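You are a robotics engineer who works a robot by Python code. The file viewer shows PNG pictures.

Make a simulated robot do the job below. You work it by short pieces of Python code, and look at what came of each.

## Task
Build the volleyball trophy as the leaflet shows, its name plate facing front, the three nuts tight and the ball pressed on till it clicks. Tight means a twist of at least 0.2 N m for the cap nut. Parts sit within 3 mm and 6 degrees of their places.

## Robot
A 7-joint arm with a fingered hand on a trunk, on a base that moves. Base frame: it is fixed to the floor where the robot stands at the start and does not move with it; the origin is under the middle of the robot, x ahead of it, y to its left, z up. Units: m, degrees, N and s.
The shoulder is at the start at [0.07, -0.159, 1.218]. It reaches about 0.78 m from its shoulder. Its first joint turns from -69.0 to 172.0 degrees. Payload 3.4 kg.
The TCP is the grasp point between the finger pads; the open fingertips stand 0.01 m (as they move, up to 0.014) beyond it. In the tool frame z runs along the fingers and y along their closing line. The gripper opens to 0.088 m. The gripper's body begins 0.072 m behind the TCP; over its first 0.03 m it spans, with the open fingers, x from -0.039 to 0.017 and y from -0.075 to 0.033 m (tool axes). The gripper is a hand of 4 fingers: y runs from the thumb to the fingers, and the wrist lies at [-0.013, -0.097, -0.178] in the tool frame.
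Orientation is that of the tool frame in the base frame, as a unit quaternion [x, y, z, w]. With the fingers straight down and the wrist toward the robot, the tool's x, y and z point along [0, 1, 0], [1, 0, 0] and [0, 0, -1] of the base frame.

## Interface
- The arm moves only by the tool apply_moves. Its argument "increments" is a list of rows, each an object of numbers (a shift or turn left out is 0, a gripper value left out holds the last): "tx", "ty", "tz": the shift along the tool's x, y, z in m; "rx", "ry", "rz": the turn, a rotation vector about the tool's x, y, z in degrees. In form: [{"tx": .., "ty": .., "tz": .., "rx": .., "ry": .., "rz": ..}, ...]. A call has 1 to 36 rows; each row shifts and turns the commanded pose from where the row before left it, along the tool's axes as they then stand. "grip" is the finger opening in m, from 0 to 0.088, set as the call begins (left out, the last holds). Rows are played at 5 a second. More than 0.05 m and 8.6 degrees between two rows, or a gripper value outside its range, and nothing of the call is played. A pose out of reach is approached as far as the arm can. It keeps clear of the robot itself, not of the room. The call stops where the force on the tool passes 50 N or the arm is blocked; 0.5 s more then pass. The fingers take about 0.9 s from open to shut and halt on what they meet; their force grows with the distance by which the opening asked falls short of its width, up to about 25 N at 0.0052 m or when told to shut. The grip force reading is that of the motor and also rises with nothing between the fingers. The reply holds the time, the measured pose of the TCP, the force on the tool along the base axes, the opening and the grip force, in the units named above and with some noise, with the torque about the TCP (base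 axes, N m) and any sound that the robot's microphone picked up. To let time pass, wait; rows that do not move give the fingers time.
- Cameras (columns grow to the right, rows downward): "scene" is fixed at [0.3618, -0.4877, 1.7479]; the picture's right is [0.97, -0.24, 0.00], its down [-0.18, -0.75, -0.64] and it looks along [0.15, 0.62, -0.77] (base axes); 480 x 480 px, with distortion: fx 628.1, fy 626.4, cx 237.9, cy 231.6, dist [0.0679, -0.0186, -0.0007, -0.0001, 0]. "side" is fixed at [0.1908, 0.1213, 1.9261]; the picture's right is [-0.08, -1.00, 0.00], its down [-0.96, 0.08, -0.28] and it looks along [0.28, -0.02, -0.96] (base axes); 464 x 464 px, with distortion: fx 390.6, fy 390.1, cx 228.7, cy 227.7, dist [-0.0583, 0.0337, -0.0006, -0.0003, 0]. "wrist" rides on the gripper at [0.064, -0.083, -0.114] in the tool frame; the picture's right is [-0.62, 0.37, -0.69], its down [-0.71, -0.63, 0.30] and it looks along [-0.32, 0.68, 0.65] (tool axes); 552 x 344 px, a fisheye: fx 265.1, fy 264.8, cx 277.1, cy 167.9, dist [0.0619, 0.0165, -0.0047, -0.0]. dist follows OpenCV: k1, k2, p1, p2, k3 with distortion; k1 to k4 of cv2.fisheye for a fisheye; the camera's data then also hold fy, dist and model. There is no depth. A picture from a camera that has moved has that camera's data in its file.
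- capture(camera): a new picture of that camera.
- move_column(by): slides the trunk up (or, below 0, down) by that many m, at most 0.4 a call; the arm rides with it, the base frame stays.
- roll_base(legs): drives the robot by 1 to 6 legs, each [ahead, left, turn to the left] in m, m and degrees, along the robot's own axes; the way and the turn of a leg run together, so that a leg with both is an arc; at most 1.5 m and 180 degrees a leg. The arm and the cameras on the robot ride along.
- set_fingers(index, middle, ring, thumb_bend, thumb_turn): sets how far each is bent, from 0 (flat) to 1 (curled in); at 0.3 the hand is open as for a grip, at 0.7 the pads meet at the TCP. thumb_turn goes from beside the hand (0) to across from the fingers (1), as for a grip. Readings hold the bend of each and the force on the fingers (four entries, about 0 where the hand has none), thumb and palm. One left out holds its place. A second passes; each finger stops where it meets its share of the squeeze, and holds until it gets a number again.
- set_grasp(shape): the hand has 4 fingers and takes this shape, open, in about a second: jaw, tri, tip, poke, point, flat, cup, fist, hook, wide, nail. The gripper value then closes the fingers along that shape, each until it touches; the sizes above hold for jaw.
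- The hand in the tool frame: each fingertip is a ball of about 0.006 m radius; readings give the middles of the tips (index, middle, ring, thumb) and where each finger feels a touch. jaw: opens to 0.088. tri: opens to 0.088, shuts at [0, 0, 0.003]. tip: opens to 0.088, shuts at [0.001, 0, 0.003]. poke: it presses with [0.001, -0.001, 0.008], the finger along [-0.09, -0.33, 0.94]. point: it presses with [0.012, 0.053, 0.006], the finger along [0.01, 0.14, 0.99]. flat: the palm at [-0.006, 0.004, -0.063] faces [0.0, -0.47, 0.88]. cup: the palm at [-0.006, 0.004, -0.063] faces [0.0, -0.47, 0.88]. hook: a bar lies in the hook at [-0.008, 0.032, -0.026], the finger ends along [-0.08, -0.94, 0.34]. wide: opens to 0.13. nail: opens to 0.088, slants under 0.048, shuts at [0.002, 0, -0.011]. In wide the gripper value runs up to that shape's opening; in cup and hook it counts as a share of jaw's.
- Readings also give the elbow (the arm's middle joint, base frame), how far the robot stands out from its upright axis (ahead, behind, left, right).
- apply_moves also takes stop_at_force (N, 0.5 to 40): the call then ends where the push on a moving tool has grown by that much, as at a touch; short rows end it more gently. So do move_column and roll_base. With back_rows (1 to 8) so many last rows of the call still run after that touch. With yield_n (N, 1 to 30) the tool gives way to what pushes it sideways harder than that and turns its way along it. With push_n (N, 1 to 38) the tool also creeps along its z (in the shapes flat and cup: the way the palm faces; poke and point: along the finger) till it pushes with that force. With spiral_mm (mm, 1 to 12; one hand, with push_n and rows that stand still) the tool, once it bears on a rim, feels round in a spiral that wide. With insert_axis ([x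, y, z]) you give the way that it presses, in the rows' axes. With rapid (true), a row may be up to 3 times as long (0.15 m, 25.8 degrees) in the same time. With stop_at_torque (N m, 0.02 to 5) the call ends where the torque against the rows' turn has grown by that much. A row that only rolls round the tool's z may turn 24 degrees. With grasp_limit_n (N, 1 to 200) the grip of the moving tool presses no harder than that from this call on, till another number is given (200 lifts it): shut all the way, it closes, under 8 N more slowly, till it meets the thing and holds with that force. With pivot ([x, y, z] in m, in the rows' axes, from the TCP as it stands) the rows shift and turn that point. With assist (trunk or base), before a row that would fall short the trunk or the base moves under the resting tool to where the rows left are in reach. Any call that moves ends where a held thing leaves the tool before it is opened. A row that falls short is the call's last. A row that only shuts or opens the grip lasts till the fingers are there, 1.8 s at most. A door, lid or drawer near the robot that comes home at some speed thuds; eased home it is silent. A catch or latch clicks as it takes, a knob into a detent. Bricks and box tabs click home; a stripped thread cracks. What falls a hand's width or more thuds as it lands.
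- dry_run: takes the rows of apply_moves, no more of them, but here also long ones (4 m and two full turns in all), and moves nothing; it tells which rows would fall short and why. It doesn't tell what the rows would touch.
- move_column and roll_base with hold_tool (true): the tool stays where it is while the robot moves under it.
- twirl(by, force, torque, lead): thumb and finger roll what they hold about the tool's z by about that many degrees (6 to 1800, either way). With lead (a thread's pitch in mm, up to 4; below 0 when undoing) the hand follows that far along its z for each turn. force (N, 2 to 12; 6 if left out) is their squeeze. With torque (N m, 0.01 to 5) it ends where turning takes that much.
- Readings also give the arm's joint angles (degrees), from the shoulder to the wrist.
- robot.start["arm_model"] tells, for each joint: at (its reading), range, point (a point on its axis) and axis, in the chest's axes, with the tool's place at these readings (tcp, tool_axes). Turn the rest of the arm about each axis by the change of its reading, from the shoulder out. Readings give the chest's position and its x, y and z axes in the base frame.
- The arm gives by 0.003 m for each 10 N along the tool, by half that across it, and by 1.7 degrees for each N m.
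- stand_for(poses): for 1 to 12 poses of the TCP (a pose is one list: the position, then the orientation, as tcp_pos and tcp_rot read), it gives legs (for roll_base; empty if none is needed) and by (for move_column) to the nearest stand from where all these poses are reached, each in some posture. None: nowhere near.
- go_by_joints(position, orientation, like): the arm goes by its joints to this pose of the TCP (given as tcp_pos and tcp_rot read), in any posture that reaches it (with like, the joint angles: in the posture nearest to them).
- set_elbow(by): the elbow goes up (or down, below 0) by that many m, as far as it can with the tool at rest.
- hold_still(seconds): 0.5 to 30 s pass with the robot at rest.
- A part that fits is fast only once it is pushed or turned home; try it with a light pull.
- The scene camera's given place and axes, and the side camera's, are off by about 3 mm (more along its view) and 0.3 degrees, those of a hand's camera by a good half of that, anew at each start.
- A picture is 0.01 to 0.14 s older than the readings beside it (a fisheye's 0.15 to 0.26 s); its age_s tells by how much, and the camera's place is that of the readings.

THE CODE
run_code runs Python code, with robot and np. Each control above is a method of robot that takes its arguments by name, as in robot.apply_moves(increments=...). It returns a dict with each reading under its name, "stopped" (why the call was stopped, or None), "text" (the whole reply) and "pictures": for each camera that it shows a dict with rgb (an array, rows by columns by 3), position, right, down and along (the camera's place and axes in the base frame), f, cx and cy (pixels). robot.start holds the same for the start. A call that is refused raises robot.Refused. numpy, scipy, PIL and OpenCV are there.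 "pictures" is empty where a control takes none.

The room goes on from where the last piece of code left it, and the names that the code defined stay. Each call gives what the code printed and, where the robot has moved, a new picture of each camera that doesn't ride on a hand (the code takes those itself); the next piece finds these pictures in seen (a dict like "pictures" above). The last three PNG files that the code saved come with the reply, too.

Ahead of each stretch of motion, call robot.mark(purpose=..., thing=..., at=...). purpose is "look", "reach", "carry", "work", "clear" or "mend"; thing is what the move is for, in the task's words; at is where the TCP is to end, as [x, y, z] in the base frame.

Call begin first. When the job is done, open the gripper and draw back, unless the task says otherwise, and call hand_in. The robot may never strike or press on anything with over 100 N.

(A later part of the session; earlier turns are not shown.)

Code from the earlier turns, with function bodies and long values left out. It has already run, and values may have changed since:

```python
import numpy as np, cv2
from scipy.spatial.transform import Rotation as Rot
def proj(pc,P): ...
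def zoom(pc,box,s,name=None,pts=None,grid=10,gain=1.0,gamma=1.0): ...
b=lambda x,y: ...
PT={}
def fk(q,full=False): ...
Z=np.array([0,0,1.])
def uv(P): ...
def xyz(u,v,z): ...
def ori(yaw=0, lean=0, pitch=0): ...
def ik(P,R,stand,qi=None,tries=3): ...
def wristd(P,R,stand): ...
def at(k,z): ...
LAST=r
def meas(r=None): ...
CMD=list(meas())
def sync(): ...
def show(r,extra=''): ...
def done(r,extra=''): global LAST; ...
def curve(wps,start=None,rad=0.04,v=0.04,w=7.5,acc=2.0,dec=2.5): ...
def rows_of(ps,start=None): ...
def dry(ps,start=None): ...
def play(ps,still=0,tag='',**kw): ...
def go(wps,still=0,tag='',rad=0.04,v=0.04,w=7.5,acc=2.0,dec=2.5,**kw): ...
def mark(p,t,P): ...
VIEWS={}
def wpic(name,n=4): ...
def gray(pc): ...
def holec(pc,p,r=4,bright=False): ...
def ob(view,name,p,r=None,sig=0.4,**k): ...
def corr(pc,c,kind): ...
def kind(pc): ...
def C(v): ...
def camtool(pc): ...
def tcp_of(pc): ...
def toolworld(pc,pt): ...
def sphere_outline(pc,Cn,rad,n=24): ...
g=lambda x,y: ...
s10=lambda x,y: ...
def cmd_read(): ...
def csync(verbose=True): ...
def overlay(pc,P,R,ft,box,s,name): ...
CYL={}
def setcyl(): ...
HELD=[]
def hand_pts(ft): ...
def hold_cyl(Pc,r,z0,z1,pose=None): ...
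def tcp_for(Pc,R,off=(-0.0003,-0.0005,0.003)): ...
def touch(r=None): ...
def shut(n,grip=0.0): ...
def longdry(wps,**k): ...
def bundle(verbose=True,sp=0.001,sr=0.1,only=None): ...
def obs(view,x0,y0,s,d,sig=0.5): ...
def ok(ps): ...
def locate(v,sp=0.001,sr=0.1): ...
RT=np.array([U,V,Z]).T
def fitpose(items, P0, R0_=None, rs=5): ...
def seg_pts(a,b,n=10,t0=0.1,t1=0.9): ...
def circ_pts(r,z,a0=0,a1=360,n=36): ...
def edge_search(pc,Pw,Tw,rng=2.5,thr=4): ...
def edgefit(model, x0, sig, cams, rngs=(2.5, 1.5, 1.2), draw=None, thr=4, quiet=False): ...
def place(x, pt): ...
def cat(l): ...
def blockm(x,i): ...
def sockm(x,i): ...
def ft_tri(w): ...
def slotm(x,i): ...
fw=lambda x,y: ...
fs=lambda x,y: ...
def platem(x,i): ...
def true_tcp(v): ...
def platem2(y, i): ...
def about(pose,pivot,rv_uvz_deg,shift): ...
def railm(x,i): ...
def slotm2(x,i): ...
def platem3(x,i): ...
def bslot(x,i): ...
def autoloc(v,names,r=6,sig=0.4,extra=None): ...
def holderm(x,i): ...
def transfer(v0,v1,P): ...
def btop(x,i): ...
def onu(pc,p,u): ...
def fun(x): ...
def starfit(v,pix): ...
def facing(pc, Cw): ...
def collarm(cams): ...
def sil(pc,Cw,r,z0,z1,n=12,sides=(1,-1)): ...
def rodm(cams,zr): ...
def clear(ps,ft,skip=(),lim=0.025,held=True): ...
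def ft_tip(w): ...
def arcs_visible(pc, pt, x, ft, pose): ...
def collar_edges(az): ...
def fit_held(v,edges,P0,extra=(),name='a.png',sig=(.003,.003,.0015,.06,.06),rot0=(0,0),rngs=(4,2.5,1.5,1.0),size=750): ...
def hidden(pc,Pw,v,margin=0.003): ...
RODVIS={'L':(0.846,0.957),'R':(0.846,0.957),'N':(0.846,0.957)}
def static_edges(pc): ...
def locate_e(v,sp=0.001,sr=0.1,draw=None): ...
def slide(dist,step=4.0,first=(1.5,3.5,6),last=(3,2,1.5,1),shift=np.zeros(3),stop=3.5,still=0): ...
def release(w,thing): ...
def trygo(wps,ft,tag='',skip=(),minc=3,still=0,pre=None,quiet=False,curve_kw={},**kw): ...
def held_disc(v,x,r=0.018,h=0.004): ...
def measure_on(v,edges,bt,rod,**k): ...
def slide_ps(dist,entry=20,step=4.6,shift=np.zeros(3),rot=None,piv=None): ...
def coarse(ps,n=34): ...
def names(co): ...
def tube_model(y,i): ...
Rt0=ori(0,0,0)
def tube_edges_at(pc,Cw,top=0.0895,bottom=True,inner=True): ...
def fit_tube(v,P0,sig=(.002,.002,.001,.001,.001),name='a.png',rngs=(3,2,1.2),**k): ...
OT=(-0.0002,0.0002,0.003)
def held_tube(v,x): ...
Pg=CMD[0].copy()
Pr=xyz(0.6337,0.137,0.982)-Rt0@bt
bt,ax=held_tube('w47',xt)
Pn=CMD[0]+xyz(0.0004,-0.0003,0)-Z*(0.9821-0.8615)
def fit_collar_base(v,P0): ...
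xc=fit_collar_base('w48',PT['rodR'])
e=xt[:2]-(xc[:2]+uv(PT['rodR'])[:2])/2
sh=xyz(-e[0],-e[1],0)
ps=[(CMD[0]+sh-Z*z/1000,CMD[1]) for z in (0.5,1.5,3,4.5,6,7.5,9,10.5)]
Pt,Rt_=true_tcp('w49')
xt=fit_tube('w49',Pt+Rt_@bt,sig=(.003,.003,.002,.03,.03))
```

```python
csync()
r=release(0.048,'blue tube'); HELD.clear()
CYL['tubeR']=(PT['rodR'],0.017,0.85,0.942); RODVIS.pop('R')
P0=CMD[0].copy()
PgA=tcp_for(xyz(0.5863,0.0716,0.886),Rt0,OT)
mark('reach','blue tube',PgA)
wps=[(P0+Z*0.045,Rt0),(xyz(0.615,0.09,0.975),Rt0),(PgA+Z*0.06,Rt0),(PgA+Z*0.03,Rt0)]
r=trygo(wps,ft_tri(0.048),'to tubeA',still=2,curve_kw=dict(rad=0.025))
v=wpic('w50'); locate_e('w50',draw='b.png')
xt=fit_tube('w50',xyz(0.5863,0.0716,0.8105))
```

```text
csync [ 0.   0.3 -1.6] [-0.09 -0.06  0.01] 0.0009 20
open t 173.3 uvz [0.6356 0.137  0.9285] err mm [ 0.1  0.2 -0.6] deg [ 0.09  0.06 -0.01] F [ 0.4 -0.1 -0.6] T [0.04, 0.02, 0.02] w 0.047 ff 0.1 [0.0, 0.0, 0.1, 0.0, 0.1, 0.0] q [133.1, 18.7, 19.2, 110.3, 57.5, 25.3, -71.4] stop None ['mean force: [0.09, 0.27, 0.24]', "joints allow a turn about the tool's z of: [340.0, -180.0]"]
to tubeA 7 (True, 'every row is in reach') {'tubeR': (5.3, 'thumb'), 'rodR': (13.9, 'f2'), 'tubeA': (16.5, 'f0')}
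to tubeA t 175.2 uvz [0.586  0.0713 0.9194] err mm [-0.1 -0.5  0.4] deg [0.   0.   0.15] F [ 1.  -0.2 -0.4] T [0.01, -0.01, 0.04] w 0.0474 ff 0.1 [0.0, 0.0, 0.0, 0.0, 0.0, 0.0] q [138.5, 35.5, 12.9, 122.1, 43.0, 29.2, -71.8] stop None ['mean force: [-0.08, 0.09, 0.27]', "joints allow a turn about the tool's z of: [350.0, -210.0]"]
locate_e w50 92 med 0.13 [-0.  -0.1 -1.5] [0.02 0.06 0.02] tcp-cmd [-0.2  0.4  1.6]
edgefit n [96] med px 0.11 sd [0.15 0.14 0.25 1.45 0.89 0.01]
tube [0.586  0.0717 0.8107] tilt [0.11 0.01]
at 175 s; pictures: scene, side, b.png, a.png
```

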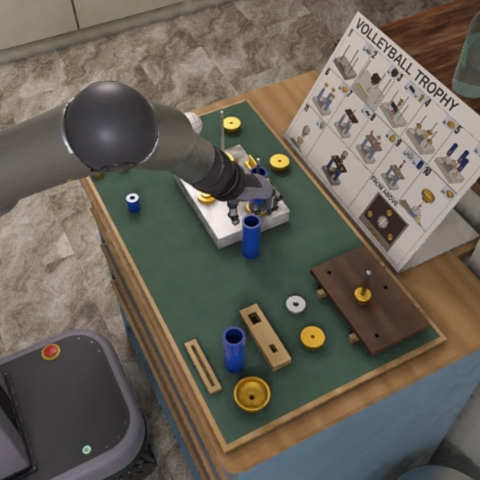

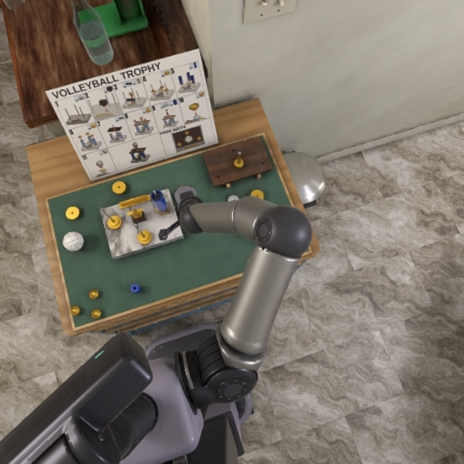

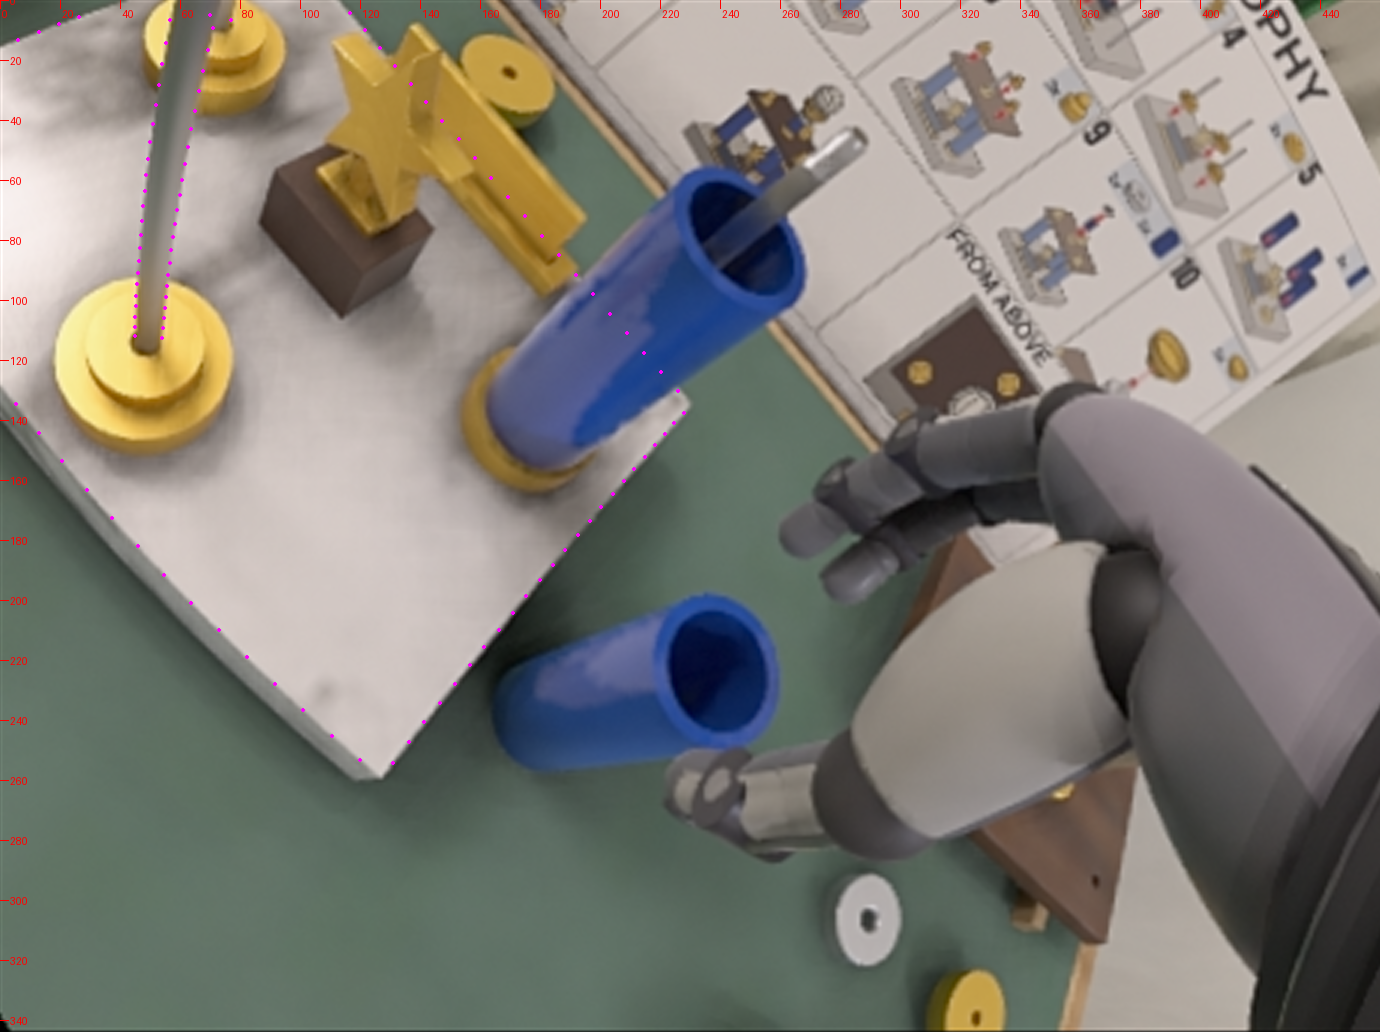

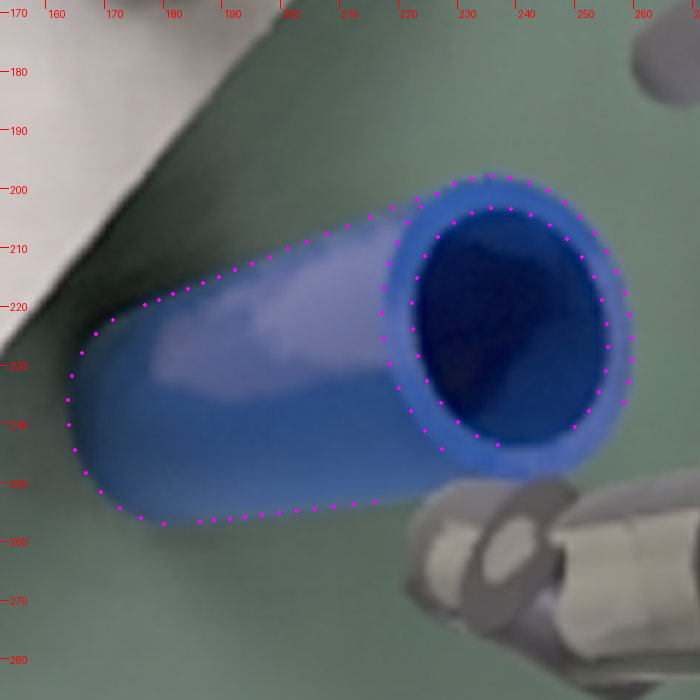

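```python
xR=fit_tube('w50',xyz(0.6337,0.137,0.8515),sig=(.002,.002,.002,.02,.02),name='b.png')
PgA=tcp_for(xyz(0.5862,0.0714,0.886),Rt0,OT)
r=trygo([(PgA,Rt0)],ft_tri(0.048),'down',still=1,curve_kw=dict(v=0.016))
r=shut(6)
v=wpic('w51'); locate_e('w51')
xt=fit_tube('w51',xyz(0.586,0.0717,0.8105),sig=(.002,.002,.001,.02,.02))
bt,ax=held_tube('w51',xt); print(bt,ax); CYL.pop('tubeA'); Pg=CMD[0].copy()
for yaw in (0,-10,-20,10):
    Rp=ori(yaw,0,0); Pr=xyz(0.5634,0.2085,0.8615)-Rp@bt; top=0.990-0.8615+Pr[2]
    wps=[(np.r_[Pg[:2],top],ori(yaw*0.4,0,0)),(np.r_[Pr[:2],top],Rp),(Pr,Rp)]
    ps=curve(wps,rad=0.035,v=0.035); print(yaw,len(ps),ok(ps),clear(ps,ft_tri(0.028),skip=('colN',)))
```

```text
edgefit n [110] med px 0.11 sd [0.22 0.1  0.17 1.37 1.93 0.01]
tube [0.6336 0.136  0.8522] tilt [0.25 0.16]
down 5 (True, 'every row is in reach') {'tubeA': (7.4, 'f0')}
down t 176.6 uvz [0.5859 0.0725 0.8892] err mm [-0.1  0.9  0.2] deg [ 0.16 -0.02  0.15] F [ 0.2 -0.5 -0.1] T [0.02, -0.01, -0.04] w 0.0474 ff 0.1 [0.1, 0.0, 0.1, 0.1, 0.0, 0.0] q [131.4, 37.6, 15.6, 120.1, 36.4, 31.8, -68.6] stop None ["joints allow a turn about the tool's z of: [350.0, -210.0]"]
shut t 178.0 uvz [0.586  0.0724 0.889 ] err mm [-0.   0.8  0. ] deg [ 0.16 -0.02  0.15] F [-0.2  1.1 -0.5] T [0.02, -0.01, -0.02] w 0.03 ff 4.2 [2.1, 1.5, 0.1, 0.1, 3.6, 0.0] q [131.3, 37.6, 15.6, 120.1, 36.4, 31.8, -68.6] stop None ['mean force: [0.15, 0.07, -0.12]', 'touch: [[0.0056, 0.0154, 0.0024], [-0.0059, 0.0151, 0.0028], -, [0.0015, -0.0171, 0.0022]]', "joints allow a turn about the tool's z of: [350.0, -210.0]"]
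[[0.0069, 0.0195, 0.0028], [-0.0083, 0.0185, 0.0036], [-0.0212, -0.0061, -0.0483], [0.0004, -0.0222, 0.002]]
locate_e w51 69 med 0.1 [ 1.5 -1.6  0. ] [ 0.01  0.06 -0.04] tcp-cmd [0.2 0.5 0.6]
edgefit n [77] med px 0.11 sd [0.15 0.14 0.3  1.42 2.13 0.01]
tube [0.584  0.0724 0.8111] tilt [0.5  0.41]
[ 0.00037037 -0.00215926  0.07845883] [-0.00929387  0.00603462 -0.9999386 ]
0 15 (True, 'every row is in reach') {'rodN': (-17.0, 'held'), 'marble': (14.1, 'held')}
-10 15 (True, 'every row is in reach') {'rodN': (-17.0, 'held'), 'marble': (14.1, 'held')}
-20 15 (True, 'every row is in reach') {'rodN': (-17.0, 'held'), 'marble': (14.1, 'held')}
10 15 (True, 'every row is in reach') {'rodN': (-17.0, 'held'), 'marble': (14.1, 'held')}
at 178 s; pictures: scene, side, b.png, a.png
```

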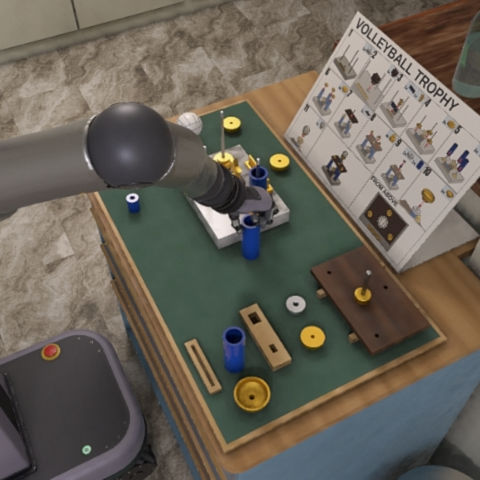

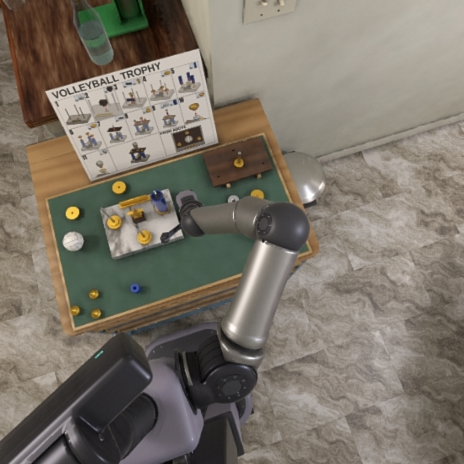

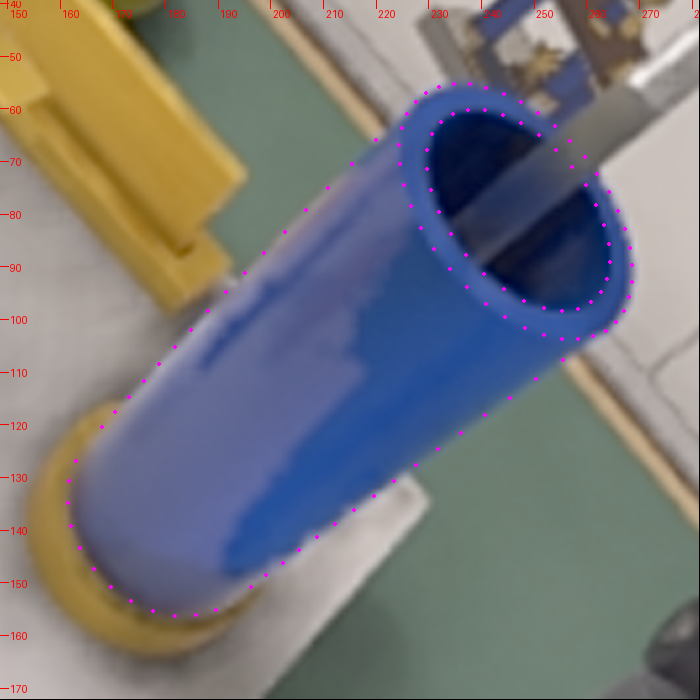

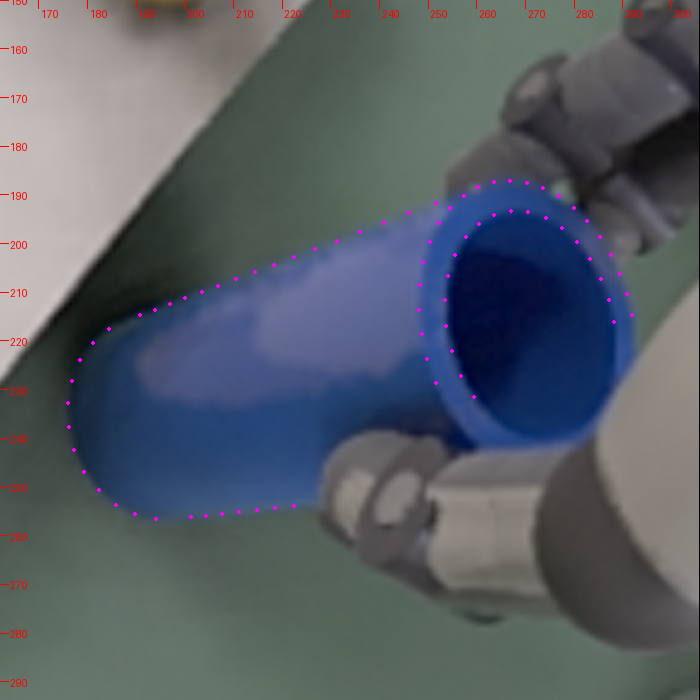

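```python
def carry_tube(rod,Rp,bt,via=(),name='w',Rup=None):
    Pg=CMD[0].copy(); Pr=np.r_[PT[rod][:2],0.8620]-Rp@bt; top=0.997-0.8620+Pr[2]
    mark('carry','blue tube',Pr-Z*0.010)
    wps=(list(via) or [(np.r_[Pg[:2],top],Rp if Rup is None else Rup)])+[(np.r_[Pr[:2],top],Rp),(Pr,Rp)]
    ps=curve(wps,rad=0.03,v=0.03)
    print([(round(float(np.linalg.norm((p+R@bt-PT[rod])[:2])*1000),1),round(float((p+R@bt)[2]),4)) for p,R in ps[-10:]])
    return wps
def check_tube(v,rod,bt):
    wpic(v); locate_e(v,draw='b.png'); Pt,Rt_=true_tcp(v)
    xt=fit_tube(v,Pt+Rt_@bt,sig=(.003,.003,.001,.03,.03),rngs=(4,2.5,1.5,1.2)); xc=fit_collar_base(v,PT[rod])
    e=xt[:2]-(xc[:2]+uv(PT[rod])[:2])/2; print('offset',np.round(e*1000,2)); return xt,e
wps=carry_tube('rodN',Rt0,bt)
r=trygo(wps,ft_tri(0.028),'carry tube',skip=('rodN','colN'),still=2,curve_kw=dict(rad=0.03,v=0.03))
RODVIS.pop('N')
xt,e=check_tube('w52','rodN',bt)
```

```text
[(106.6, 0.997), (77.0, 0.997), (47.5, 0.997), (18.1, 0.9955), (0.5, 0.9742), (0.0, 0.9447), (0.0, 0.9151), (0.0, 0.8856), (0.0, 0.8679), (0.0, 0.862)]
carry tube 17 (True, 'every row is in reach') {'marble': (14.1, 'held')}
carry tube t 182.4 uvz [0.567  0.2088 0.94  ] err mm [ 1.5  0.7 -0.5] deg [ 0.16 -0.02  0.15] F [-0.2 -0.4 -0.7] T [0.01, -0.06, 0.02] w 0.0269 ff 5.7 [3.3, 1.6, 0.1, 0.0, 5.1, 0.0] q [129.6, 23.7, 37.5, 123.8, 57.2, 47.8, -67.9] stop None ['mean force: [-0.12, 0.17, -0.12]', 'touch: [[0.0069, 0.0144, 0.0026], [-0.0068, 0.0131, 0.003], -, [0.0008, -0.0163, 0.0025]]', "joints allow a turn about the tool's z of: [330.0, -230.0]"]
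locate_e w52 99 med 0.11 [-0.3 -0.4 -0.9] [ 0.01  0.26 -0.  ] tcp-cmd [ 0.5  0.8 -0.2]
edgefit n [54] med px 0.34 sd [0.22 0.18 0.6  2.07 3.76 0.01]
tube [0.5642 0.2084 0.8616] tilt [-0.38 -0.21]
edgefit n [49] med px 0.28 sd [0.09 0.09 0.01 0.01 0.01 0.01]
collar [0.563  0.2086]
offset [ 0.95 -0.19]
at 182 s; pictures: scene, side, b.png, a.png
```

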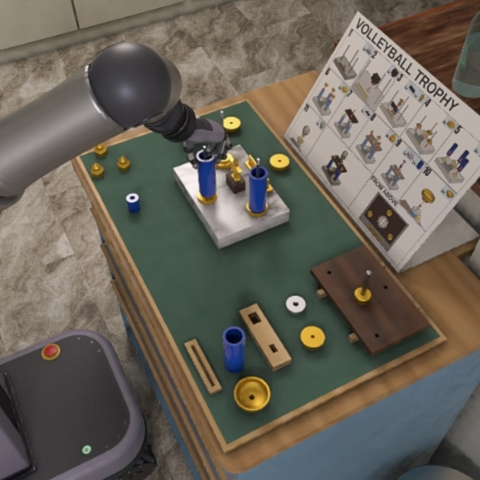

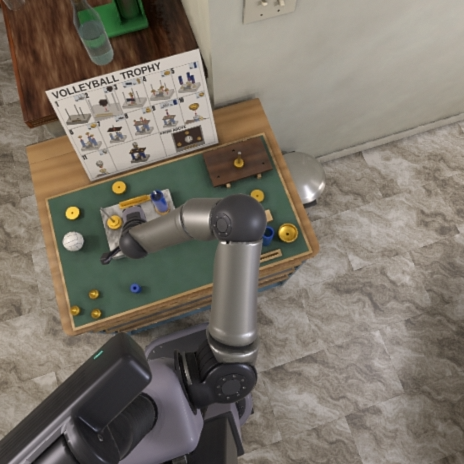

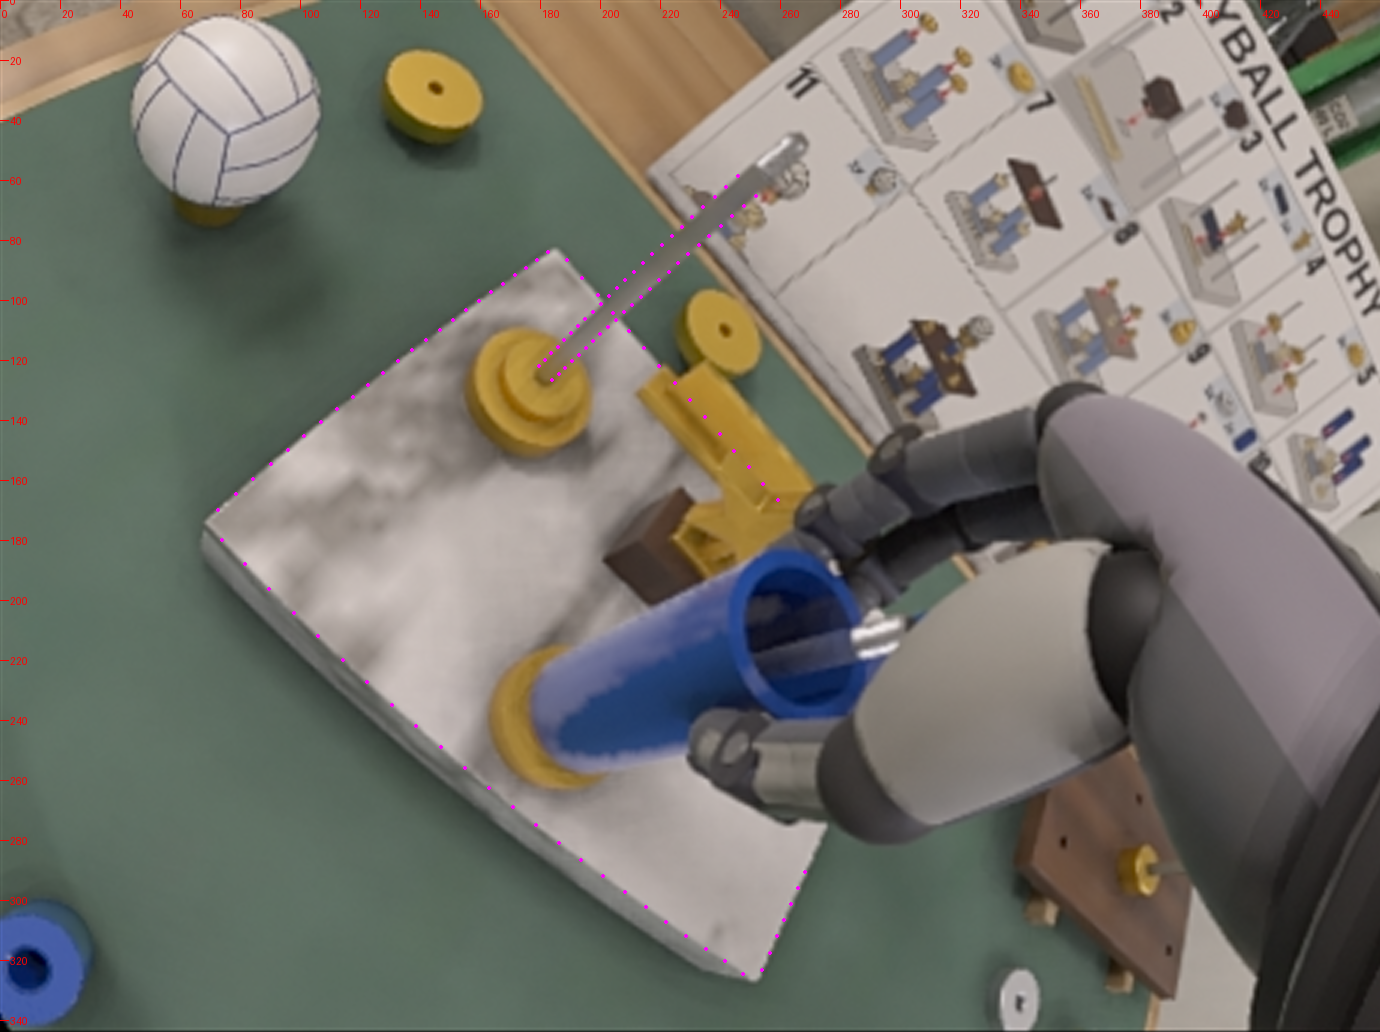

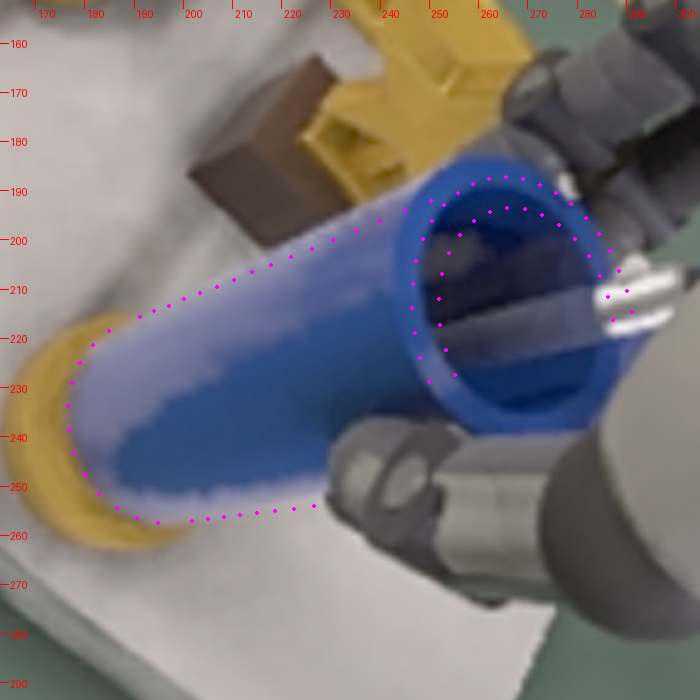

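```python
def fit_tube_ms(v,P0,name='a.png',top=0.0895):
    pc=C(v); ft=VIEWS[v]['reading']['fingertips']; pose=true_tcp(v); best=None
    for ru in (-0.04,0,0.04):
      for rv in (-0.04,0,0.04):
        x0=np.r_[uv(P0),ru,rv,0]; E=arcs_visible(pc,tube_edges_at(pc,P0+Z*0.04),x0,ft,pose)
        x,sd=edgefit(lambda x,i:place(x,E),x0,[.004,.004,.003,.06,.06,1e-5],[pc],rngs=(4,2.5,1.5,1.2),quiet=True)
        Pw,Tw=place(x,E); q,n,g=edge_search(pc,Pw,Tw,1.2,4); res=np.abs(((proj(pc,Pw)-q)*n).sum(1)); sc=np.mean(g&(res<0.4))
        if best is None or sc>best[0]: best=(sc,x,E)
    sc,x,E=best; x,sd=edgefit(lambda x,i:place(x,E),x,[.004,.004,.003,.06,.06,1e-5],[pc],rngs=(1.2,),draw=(name,700))
    print('tube',round(sc,2),np.round(x[:3],4),'tilt',np.round(np.degrees(x[3:5]),2)); return x
Pt,Rt_=true_tcp('w52'); xt=fit_tube_ms('w52',Pt+Rt_@bt); print(LAST['fingertips'])
```

```text
edgefit n [77] med px 0.16 sd [0.19 0.14 0.32 1.52 1.99 0.01]
tube 0.76 [0.5644 0.2082 0.861 ] tilt [-2.46  0.51]
[[0.008, 0.019, 0.0028], [-0.0077, 0.0174, 0.0034], [-0.021, -0.0049, -0.0553], [-0.0002, -0.0212, 0.0019]]
at 182 s; pictures: a.png
```

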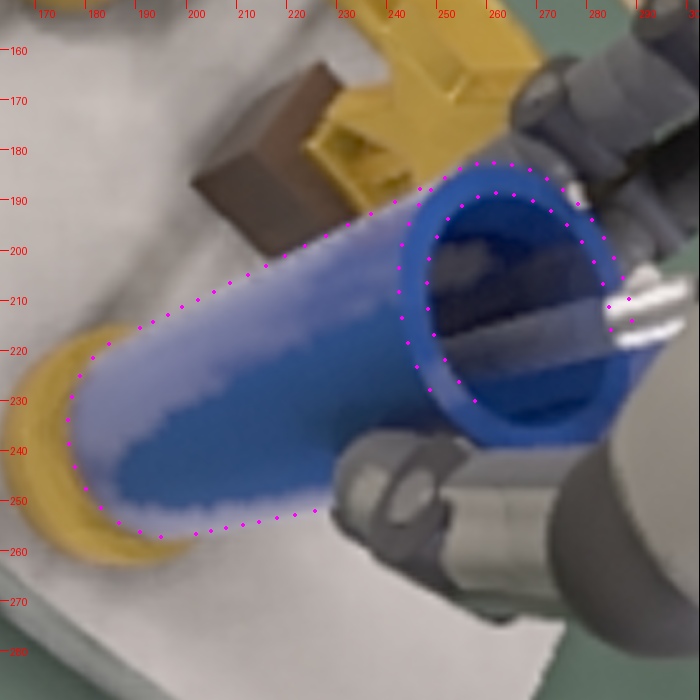

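```python
def seat_tube(xt,e,zend=0.8512):
    t=about(CMD,xyz(*xt[:3]),[-np.degrees(xt[3]),-np.degrees(xt[4]),0],xyz(-e[0],-e[1],0))
    d=(xt[2]-zend)*1000+0.3
    ps=[seg((CMD[0],CMD[1]),(t[0]-Z*0.0005,t[1]),0.6),(t[0]-Z*0.0005,t[1])]+[(t[0]-Z*z/1000,t[1]) for z in np.linspace(1.2,d,7)]
    return play(ps,tag='seat tube',stop_at_force=3.0,still=1)
e=xt[:2]-np.array([0.5632,0.20855]); print(e)
bt,ax=held_tube('w52',xt)
r=seat_tube(xt,e)
v=wpic('w53'); locate_e('w53'); Pt,Rt_=true_tcp('w53'); xt2=fit_tube_ms('w53',Pt+Rt_@bt)
```

```text
[ 0.00119856 -0.00037794]
Traceback (most recent call last):
  File "code107", line 8, in <module>
    r=seat_tube(xt,e)
  File "code107", line 4, in seat_tube
    ps=[seg((CMD[0],CMD[1]),(t[0]-Z*0.0005,t[1]),0.6),(t[0]-Z*0.0005,t[1])]+[(t[0]-Z*z/1000,t[1]) for z in np.linspace(1.2,d,7)]
        ^^^
NameError: name 'seg' is not defined
at 182 s; pictures: none, as the robot has not moved
```

```python
def lerp(a,b,s):
    return (a[0]+(b[0]-a[0])*s,Rot.from_rotvec(Rot.from_matrix(b[1]@a[1].T).as_rotvec()*s).as_matrix()@a[1])
def seat_tube(xt,e,zend=0.8512):
    t=about(CMD,xyz(*xt[:3]),[-np.degrees(xt[3]),-np.degrees(xt[4]),0],xyz(-e[0],-e[1],0))
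    d=(xt[2]-zend)*1000+0.3
    ps=[lerp((CMD[0],CMD[1]),(t[0]-Z*0.0005,t[1]),0.6),(t[0]-Z*0.0005,t[1])]+[(t[0]-Z*z/1000,t[1]) for z in np.linspace(1.2,d,7)]
    return play(ps,tag='seat tube',stop_at_force=3.0,still=1)
r=seat_tube(xt,e)
v=wpic('w53'); locate_e('w53'); Pt,Rt_=true_tcp('w53'); xt2=fit_tube_ms('w53',Pt+Rt_@bt)
```

```text
seat tube t 184.6 uvz [0.5629 0.2068 0.9323] err mm [-0.7  1.7  2. ] deg [ 0.17 -0.05  0.15] F [ 0.7 -0.4  2.2] T [0.04, -0.02, 0.07] w 0.027 ff 5.8 [3.5, 1.8, 0.1, 0.0, 5.3, 0.1] q [127.9, 26.2, 36.7, 125.1, 51.5, 47.1, -64.4] stop None ['touch: [[0.007, 0.0149, 0.0031], [-0.0063, 0.0133, 0.0028], -, [0.0012, -0.0173, 0.0017]]', "joints allow a turn about the tool's z of: [330.0, -230.0]"]
locate_e w53 105 med 0.1 [ 0.5  0.6 -0. ] [ 0.01  0.2  -0.06] tcp-cmd [0.1 0.4 1.1]
edgefit n [78] med px 0.12 sd [0.16 0.13 0.3  1.38 1.89 0.01]
tube 0.83 [0.5628 0.2081 0.8525] tilt [0.01 0.01]
at 185 s; pictures: scene, side, a.png
```

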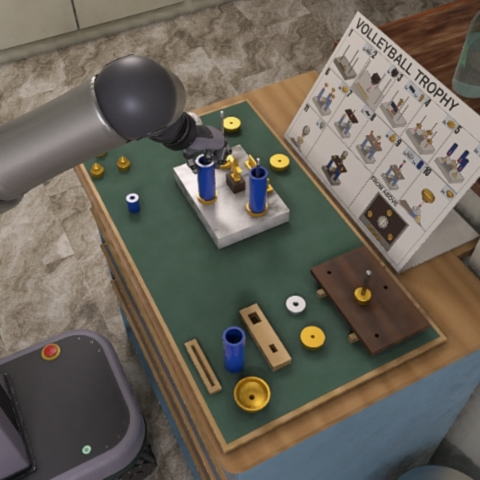

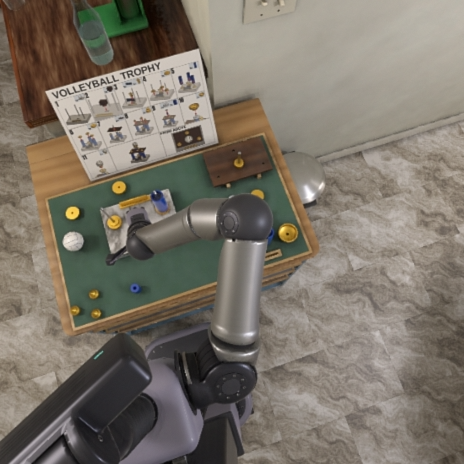

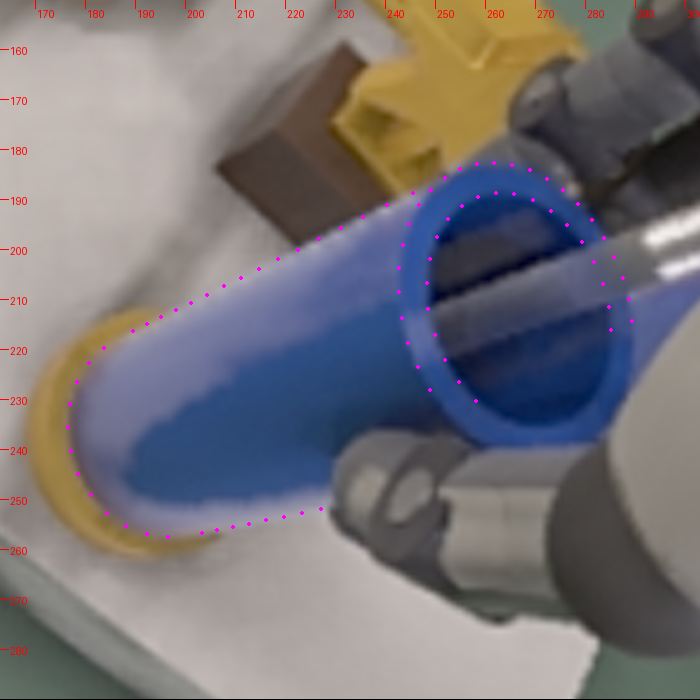

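```python
r=release(0.048,'blue tube'); HELD.clear()
CYL['tubeN']=(PT['rodN'],0.017,0.85,0.942)
P0=CMD[0].copy(); R0=CMD[1].copy()
for yaw in (0,-15,-30,-45):
    Rc_=ori(yaw,0,0); PgC=tcp_for(xyz(0.4540,-0.1205,0.886),Rc_,OT)
    wps=[(P0+Z*0.045,R0),(xyz(0.56,0.15,0.985),ori(yaw*0.1,0,0)),(PgC+Z*0.075,Rc_),(PgC+Z*0.03,Rc_)]
    ps=curve(wps,rad=0.03)
    Pr=xyz(0.6334,0.2804,0.862)-Rt0@bt
    w2=[(PgC,Rc_),(PgC+Z*0.07,Rc_),(xyz(0.58,0.08,1.075),ori(yaw*0.4,0,0)),(np.r_[Pr[:2],1.075],Rt0),(Pr,Rt0)]
    ps2=curve(w2,start=ps[-1],rad=0.03)
    print(yaw,len(ps),ok(ps),clear(ps,ft_tri(0.048)),len(ps2),ok(coarse(ps+ps2,35)),clear([(PgC,Rc_)],ft_tri(0.048)))
```

```text
open t 185.9 uvz [0.5644 0.2057 0.9303] err mm [ 0.8  0.6 -0. ] deg [ 0.17 -0.05  0.15] F [ 0.5 -0.5 -0.6] T [-0.04, -0.01, 0.04] w 0.0473 ff 0.1 [0.1, 0.0, 0.1, 0.1, 0.0, 0.0] q [127.7, 26.2, 36.7, 125.1, 51.4, 47.1, -64.4] stop None ['mean force: [-0.06, -0.09, 1.07]', "joints allow a turn about the tool's z of: [330.0, -230.0]"]
0 13 (True, 'every row is in reach') {'tubeN': (7.1, 'thumb'), 'tubeC': (16.6, 'f0'), 'rodN': (19.1, 'f2')} 19 (True, 'every row is in reach') {'tubeC': (7.5, 'thumb')}
-15 13 (True, 'every row is in reach') {'tubeN': (7.1, 'thumb'), 'tubeC': (16.7, 'f0'), 'rodN': (19.1, 'f2')} 19 (True, 'every row is in reach') {'tubeC': (7.5, 'thumb')}
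-30 13 (True, 'every row is in reach') {'tubeN': (7.1, 'thumb'), 'tubeC': (16.7, 'f0'), 'rodN': (19.1, 'f2')} 19 (True, 'every row is in reach') {'tubeC': (7.4, 'thumb')}
-45 13 (True, 'every row is in reach') {'tubeN': (7.1, 'thumb'), 'tubeC': (16.7, 'f0'), 'rodN': (19.1, 'f2')} 19 (True, 'every row is in reach') {'tubeC': (7.4, 'thumb')}
at 186 s; pictures: scene, side
```

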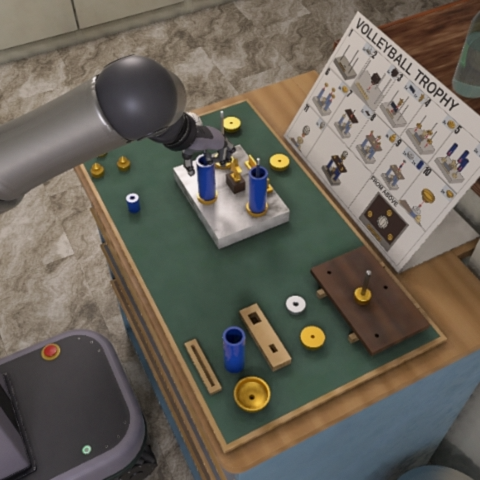

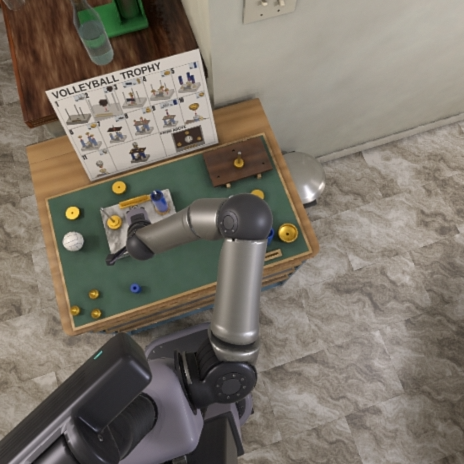

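```python
Rc_=ori(-15,0,0); PgC=tcp_for(xyz(0.4540,-0.1205,0.886),Rc_,OT)
mark('reach','blue tube',PgC)
wps=[(P0+Z*0.045,R0),(xyz(0.56,0.15,0.985),ori(-1.5,0,0)),(PgC+Z*0.075,Rc_),(PgC+Z*0.03,Rc_)]
r=trygo(wps,ft_tri(0.048),'to tubeC',still=2,curve_kw=dict(rad=0.03))
v=wpic('w54'); zoom(C('w54'),(0,0,460,344),3,'b.png',pts=[PT[n] for n in ('capC','washer','cuphole','h1','h2','h3','stud')],grid=20)
xt=fit_tube('w54',xyz(0.4540,-0.1205,0.8105))
print(uv(true_tcp('w54')[0]-CMD[0])*1000)
```

```text
to tubeC 13 (True, 'every row is in reach') {'tubeN': (7.1, 'thumb'), 'tubeC': (16.7, 'f0'), 'rodN': (19.1, 'f2')}
to tubeC t 189.3 uvz [ 0.453  -0.1214  0.9195] err mm [-0.9 -1.1  0.5] deg [ 0.02 -0.26 -0.12] F [-1.2  0.1 -0.6] T [0.0, 0.01, -0.01] w 0.0477 ff 0.1 [0.0, 0.1, 0.0, 0.0, 0.0, 0.1] q [162.6, 33.7, -41.2, 133.1, -29.2, 21.7, -7.9] stop None ['mean force: [0.15, 0.27, 0.24]', "joints allow a turn about the tool's z of: [70.0, -10.0]"]
edgefit n [103] med px 0.1 sd [0.12 0.13 0.23 0.82 0.82 0.01]
tube [ 0.453  -0.1214  0.81  ] tilt [-0.    0.01]
[-1.45635019 -0.3930816   0.60810698]
at 189 s; pictures: scene, side, b.png, a.png
```

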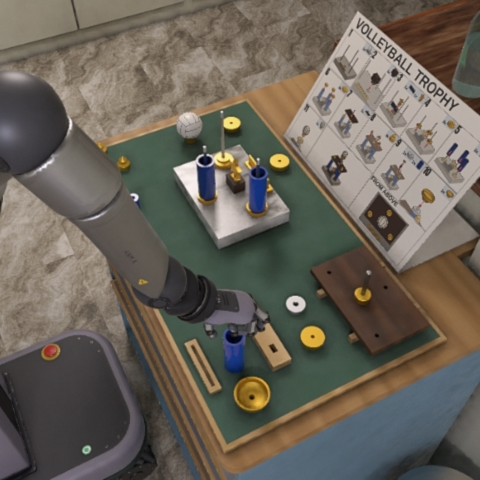

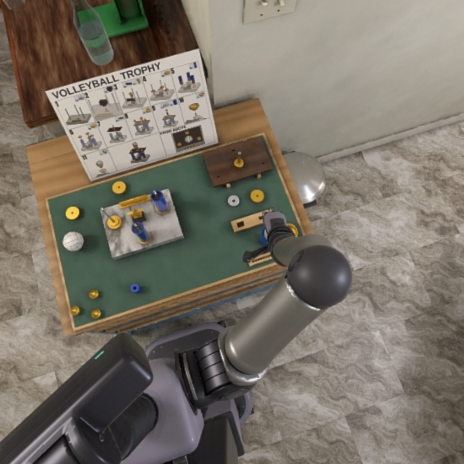

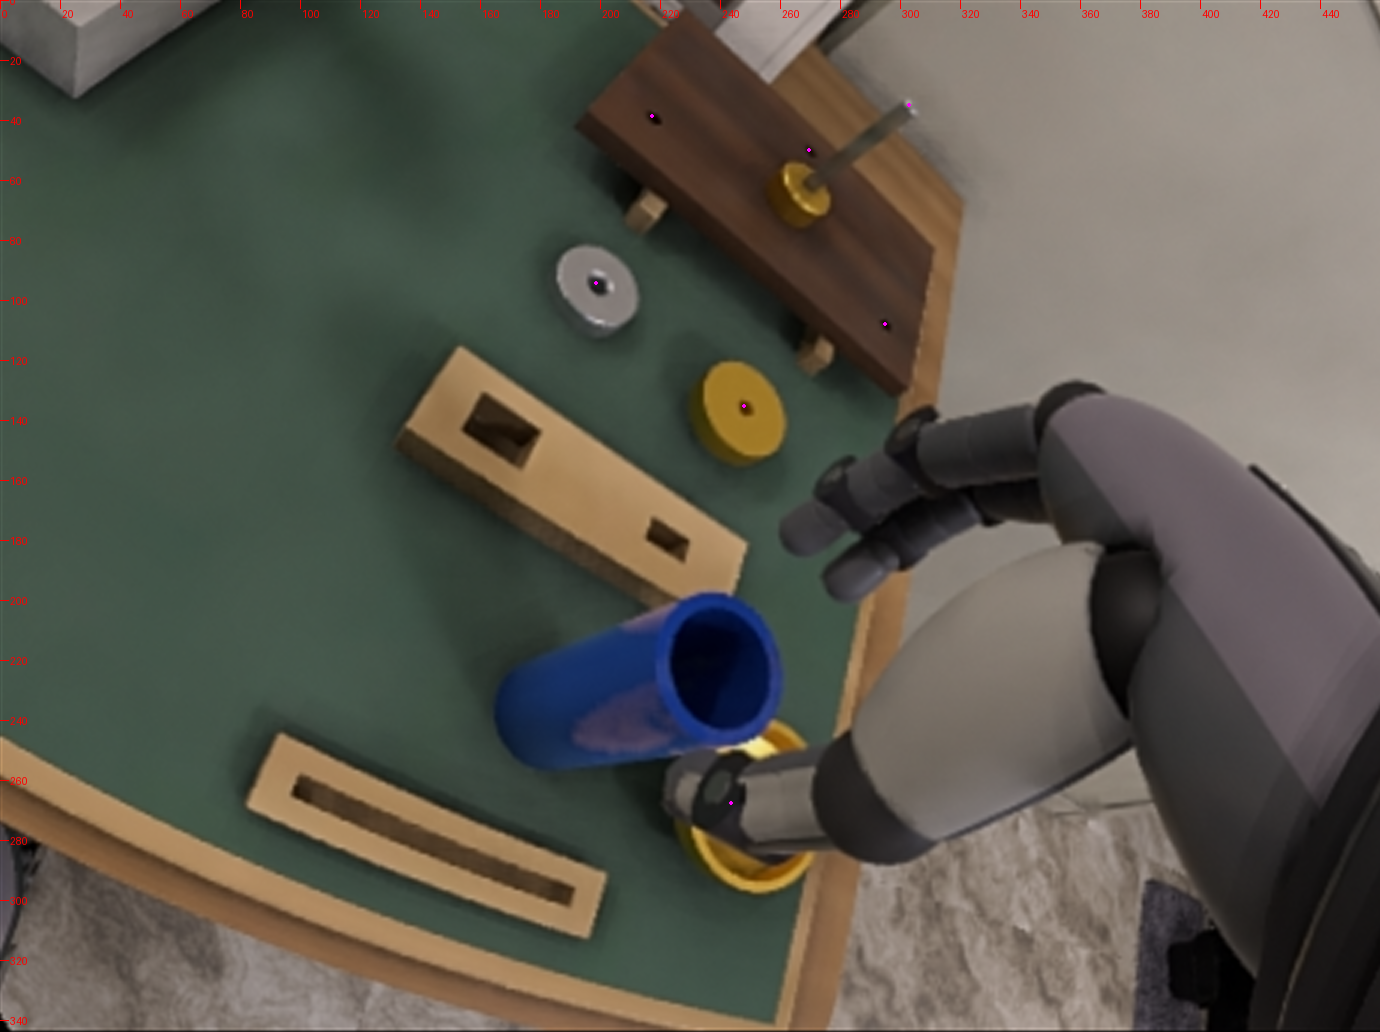

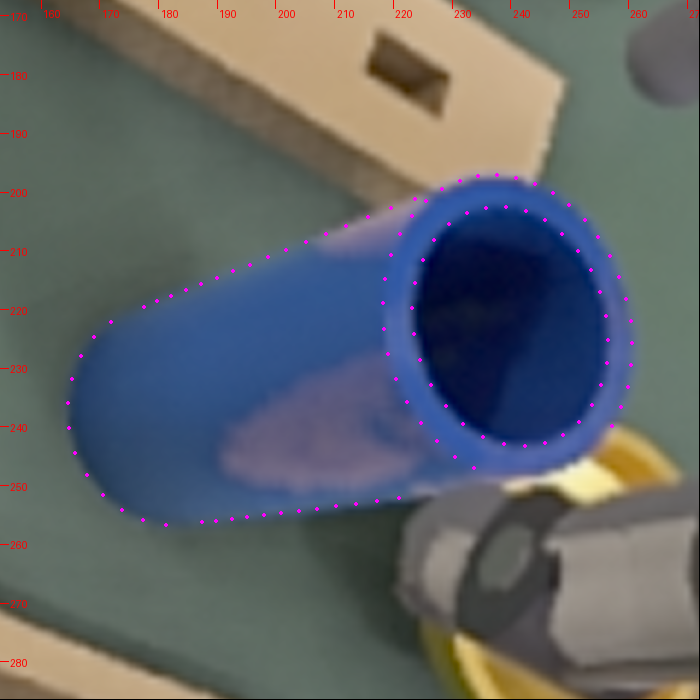

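```python
PgC=tcp_for(xyz(0.4543,-0.1210,0.886),Rc_,OT)
r=trygo([(PgC,Rc_)],ft_tri(0.048),'down',still=1,curve_kw=dict(v=0.016))
r=shut(6)
v=wpic('w55'); xt=fit_tube_ms('w55',xyz(0.454,-0.1205,0.8105))
bt,ax=held_tube('w55',xt); print(bt,ax); CYL.pop('tubeC'); Pg=CMD[0].copy()
via=[(Pg+Z*0.06,Rc_),(xyz(0.56,0.03,1.05),ori(-8,0,0)),(xyz(0.60,0.13,1.077),ori(-3,0,0))]
wps=carry_tube('rodL',Rt0,bt,via=via)
ps=curve(wps,rad=0.03,v=0.035); print(len(ps),ok(ps),clear(ps,ft_tri(0.028),skip=('rodL','colL')))
print([(round(float(np.linalg.norm((p+R@bt-PT['rodL'])[:2])*1000),1),round(float((p+R@bt)[2]),4)) for p,R in ps[-10:]])
```

```text
down 5 (True, 'every row is in reach') {'tubeC': (7.0, 'thumb')}
down t 190.7 uvz [ 0.4543 -0.1202  0.8899] err mm [0.1 0.6 0.9] deg [ 0.22 -0.14 -0.12] F [ 0.7 -0.2  0.4] T [-0.06, -0.02, 0.01] w 0.0477 ff 0.0 [0.1, 0.0, 0.0, 0.0, 0.1, 0.1] q [155.1, 37.3, -38.2, 130.8, -27.9, 26.6, -9.5] stop None ["joints allow a turn about the tool's z of: [70.0, -20.0]"]
shut t 192.5 uvz [ 0.454  -0.1198  0.89  ] err mm [-0.2  1.   1. ] deg [ 0.06 -0.1  -0.12] F [0.4 0.  0.6] T [0.01, -0.01, -0.01] w 0.028 ff 4.6 [1.9, 2.1, 0.0, 0.0, 4.3, 0.0] q [155.1, 37.2, -38.3, 130.9, -27.8, 26.7, -9.5] stop None ['mean force: [0.1, 0.0, 0.11]', 'touch: [[0.0064, 0.014, 0.0031], [-0.0054, 0.0164, 0.0035], -, [0.0, -0.0173, 0.0023]]', "joints allow a turn about the tool's z of: [70.0, -20.0]"]
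[[0.0077, 0.0179, 0.0029], [-0.0077, 0.0208, 0.0024], [-0.0205, -0.0055, -0.0514], [-0.0004, -0.0225, 0.0019]]
edgefit n [73] med px 0.19 sd [0.14 0.19 0.35 1.88 2.4  0.01]
tube 0.89 [ 0.4526 -0.1199  0.8105] tilt [0.66 0.2 ]
[-0.00093113 -0.00073808  0.07863768] [-0.00754117  0.00882242 -0.99993265]
[(99.8, 0.9979), (71.1, 0.9976), (42.4, 0.9974), (14.2, 0.9942), (0.1, 0.9709), (0.0, 0.9423), (0.0, 0.9136), (0.0, 0.8849), (0.0, 0.8677), (0.0, 0.862)]
21 (False, "would fall short: row 18 (row 18: the arm would meet the robot's body; short by 0.017 m and 0.0 degrees; the last pose is in reach with the trunk move") {'marble': (19.8, 'held'), 'cup': (23.3, 'held')}
[(147.3, 0.9972), (112.6, 0.998), (77.8, 0.9977), (43.0, 0.9974), (9.5, 0.9914), (0.0, 0.9593), (0.0, 0.9246), (0.0, 0.8898), (0.0, 0.869), (0.0, 0.862)]
at 193 s; pictures: scene, side, a.png
```

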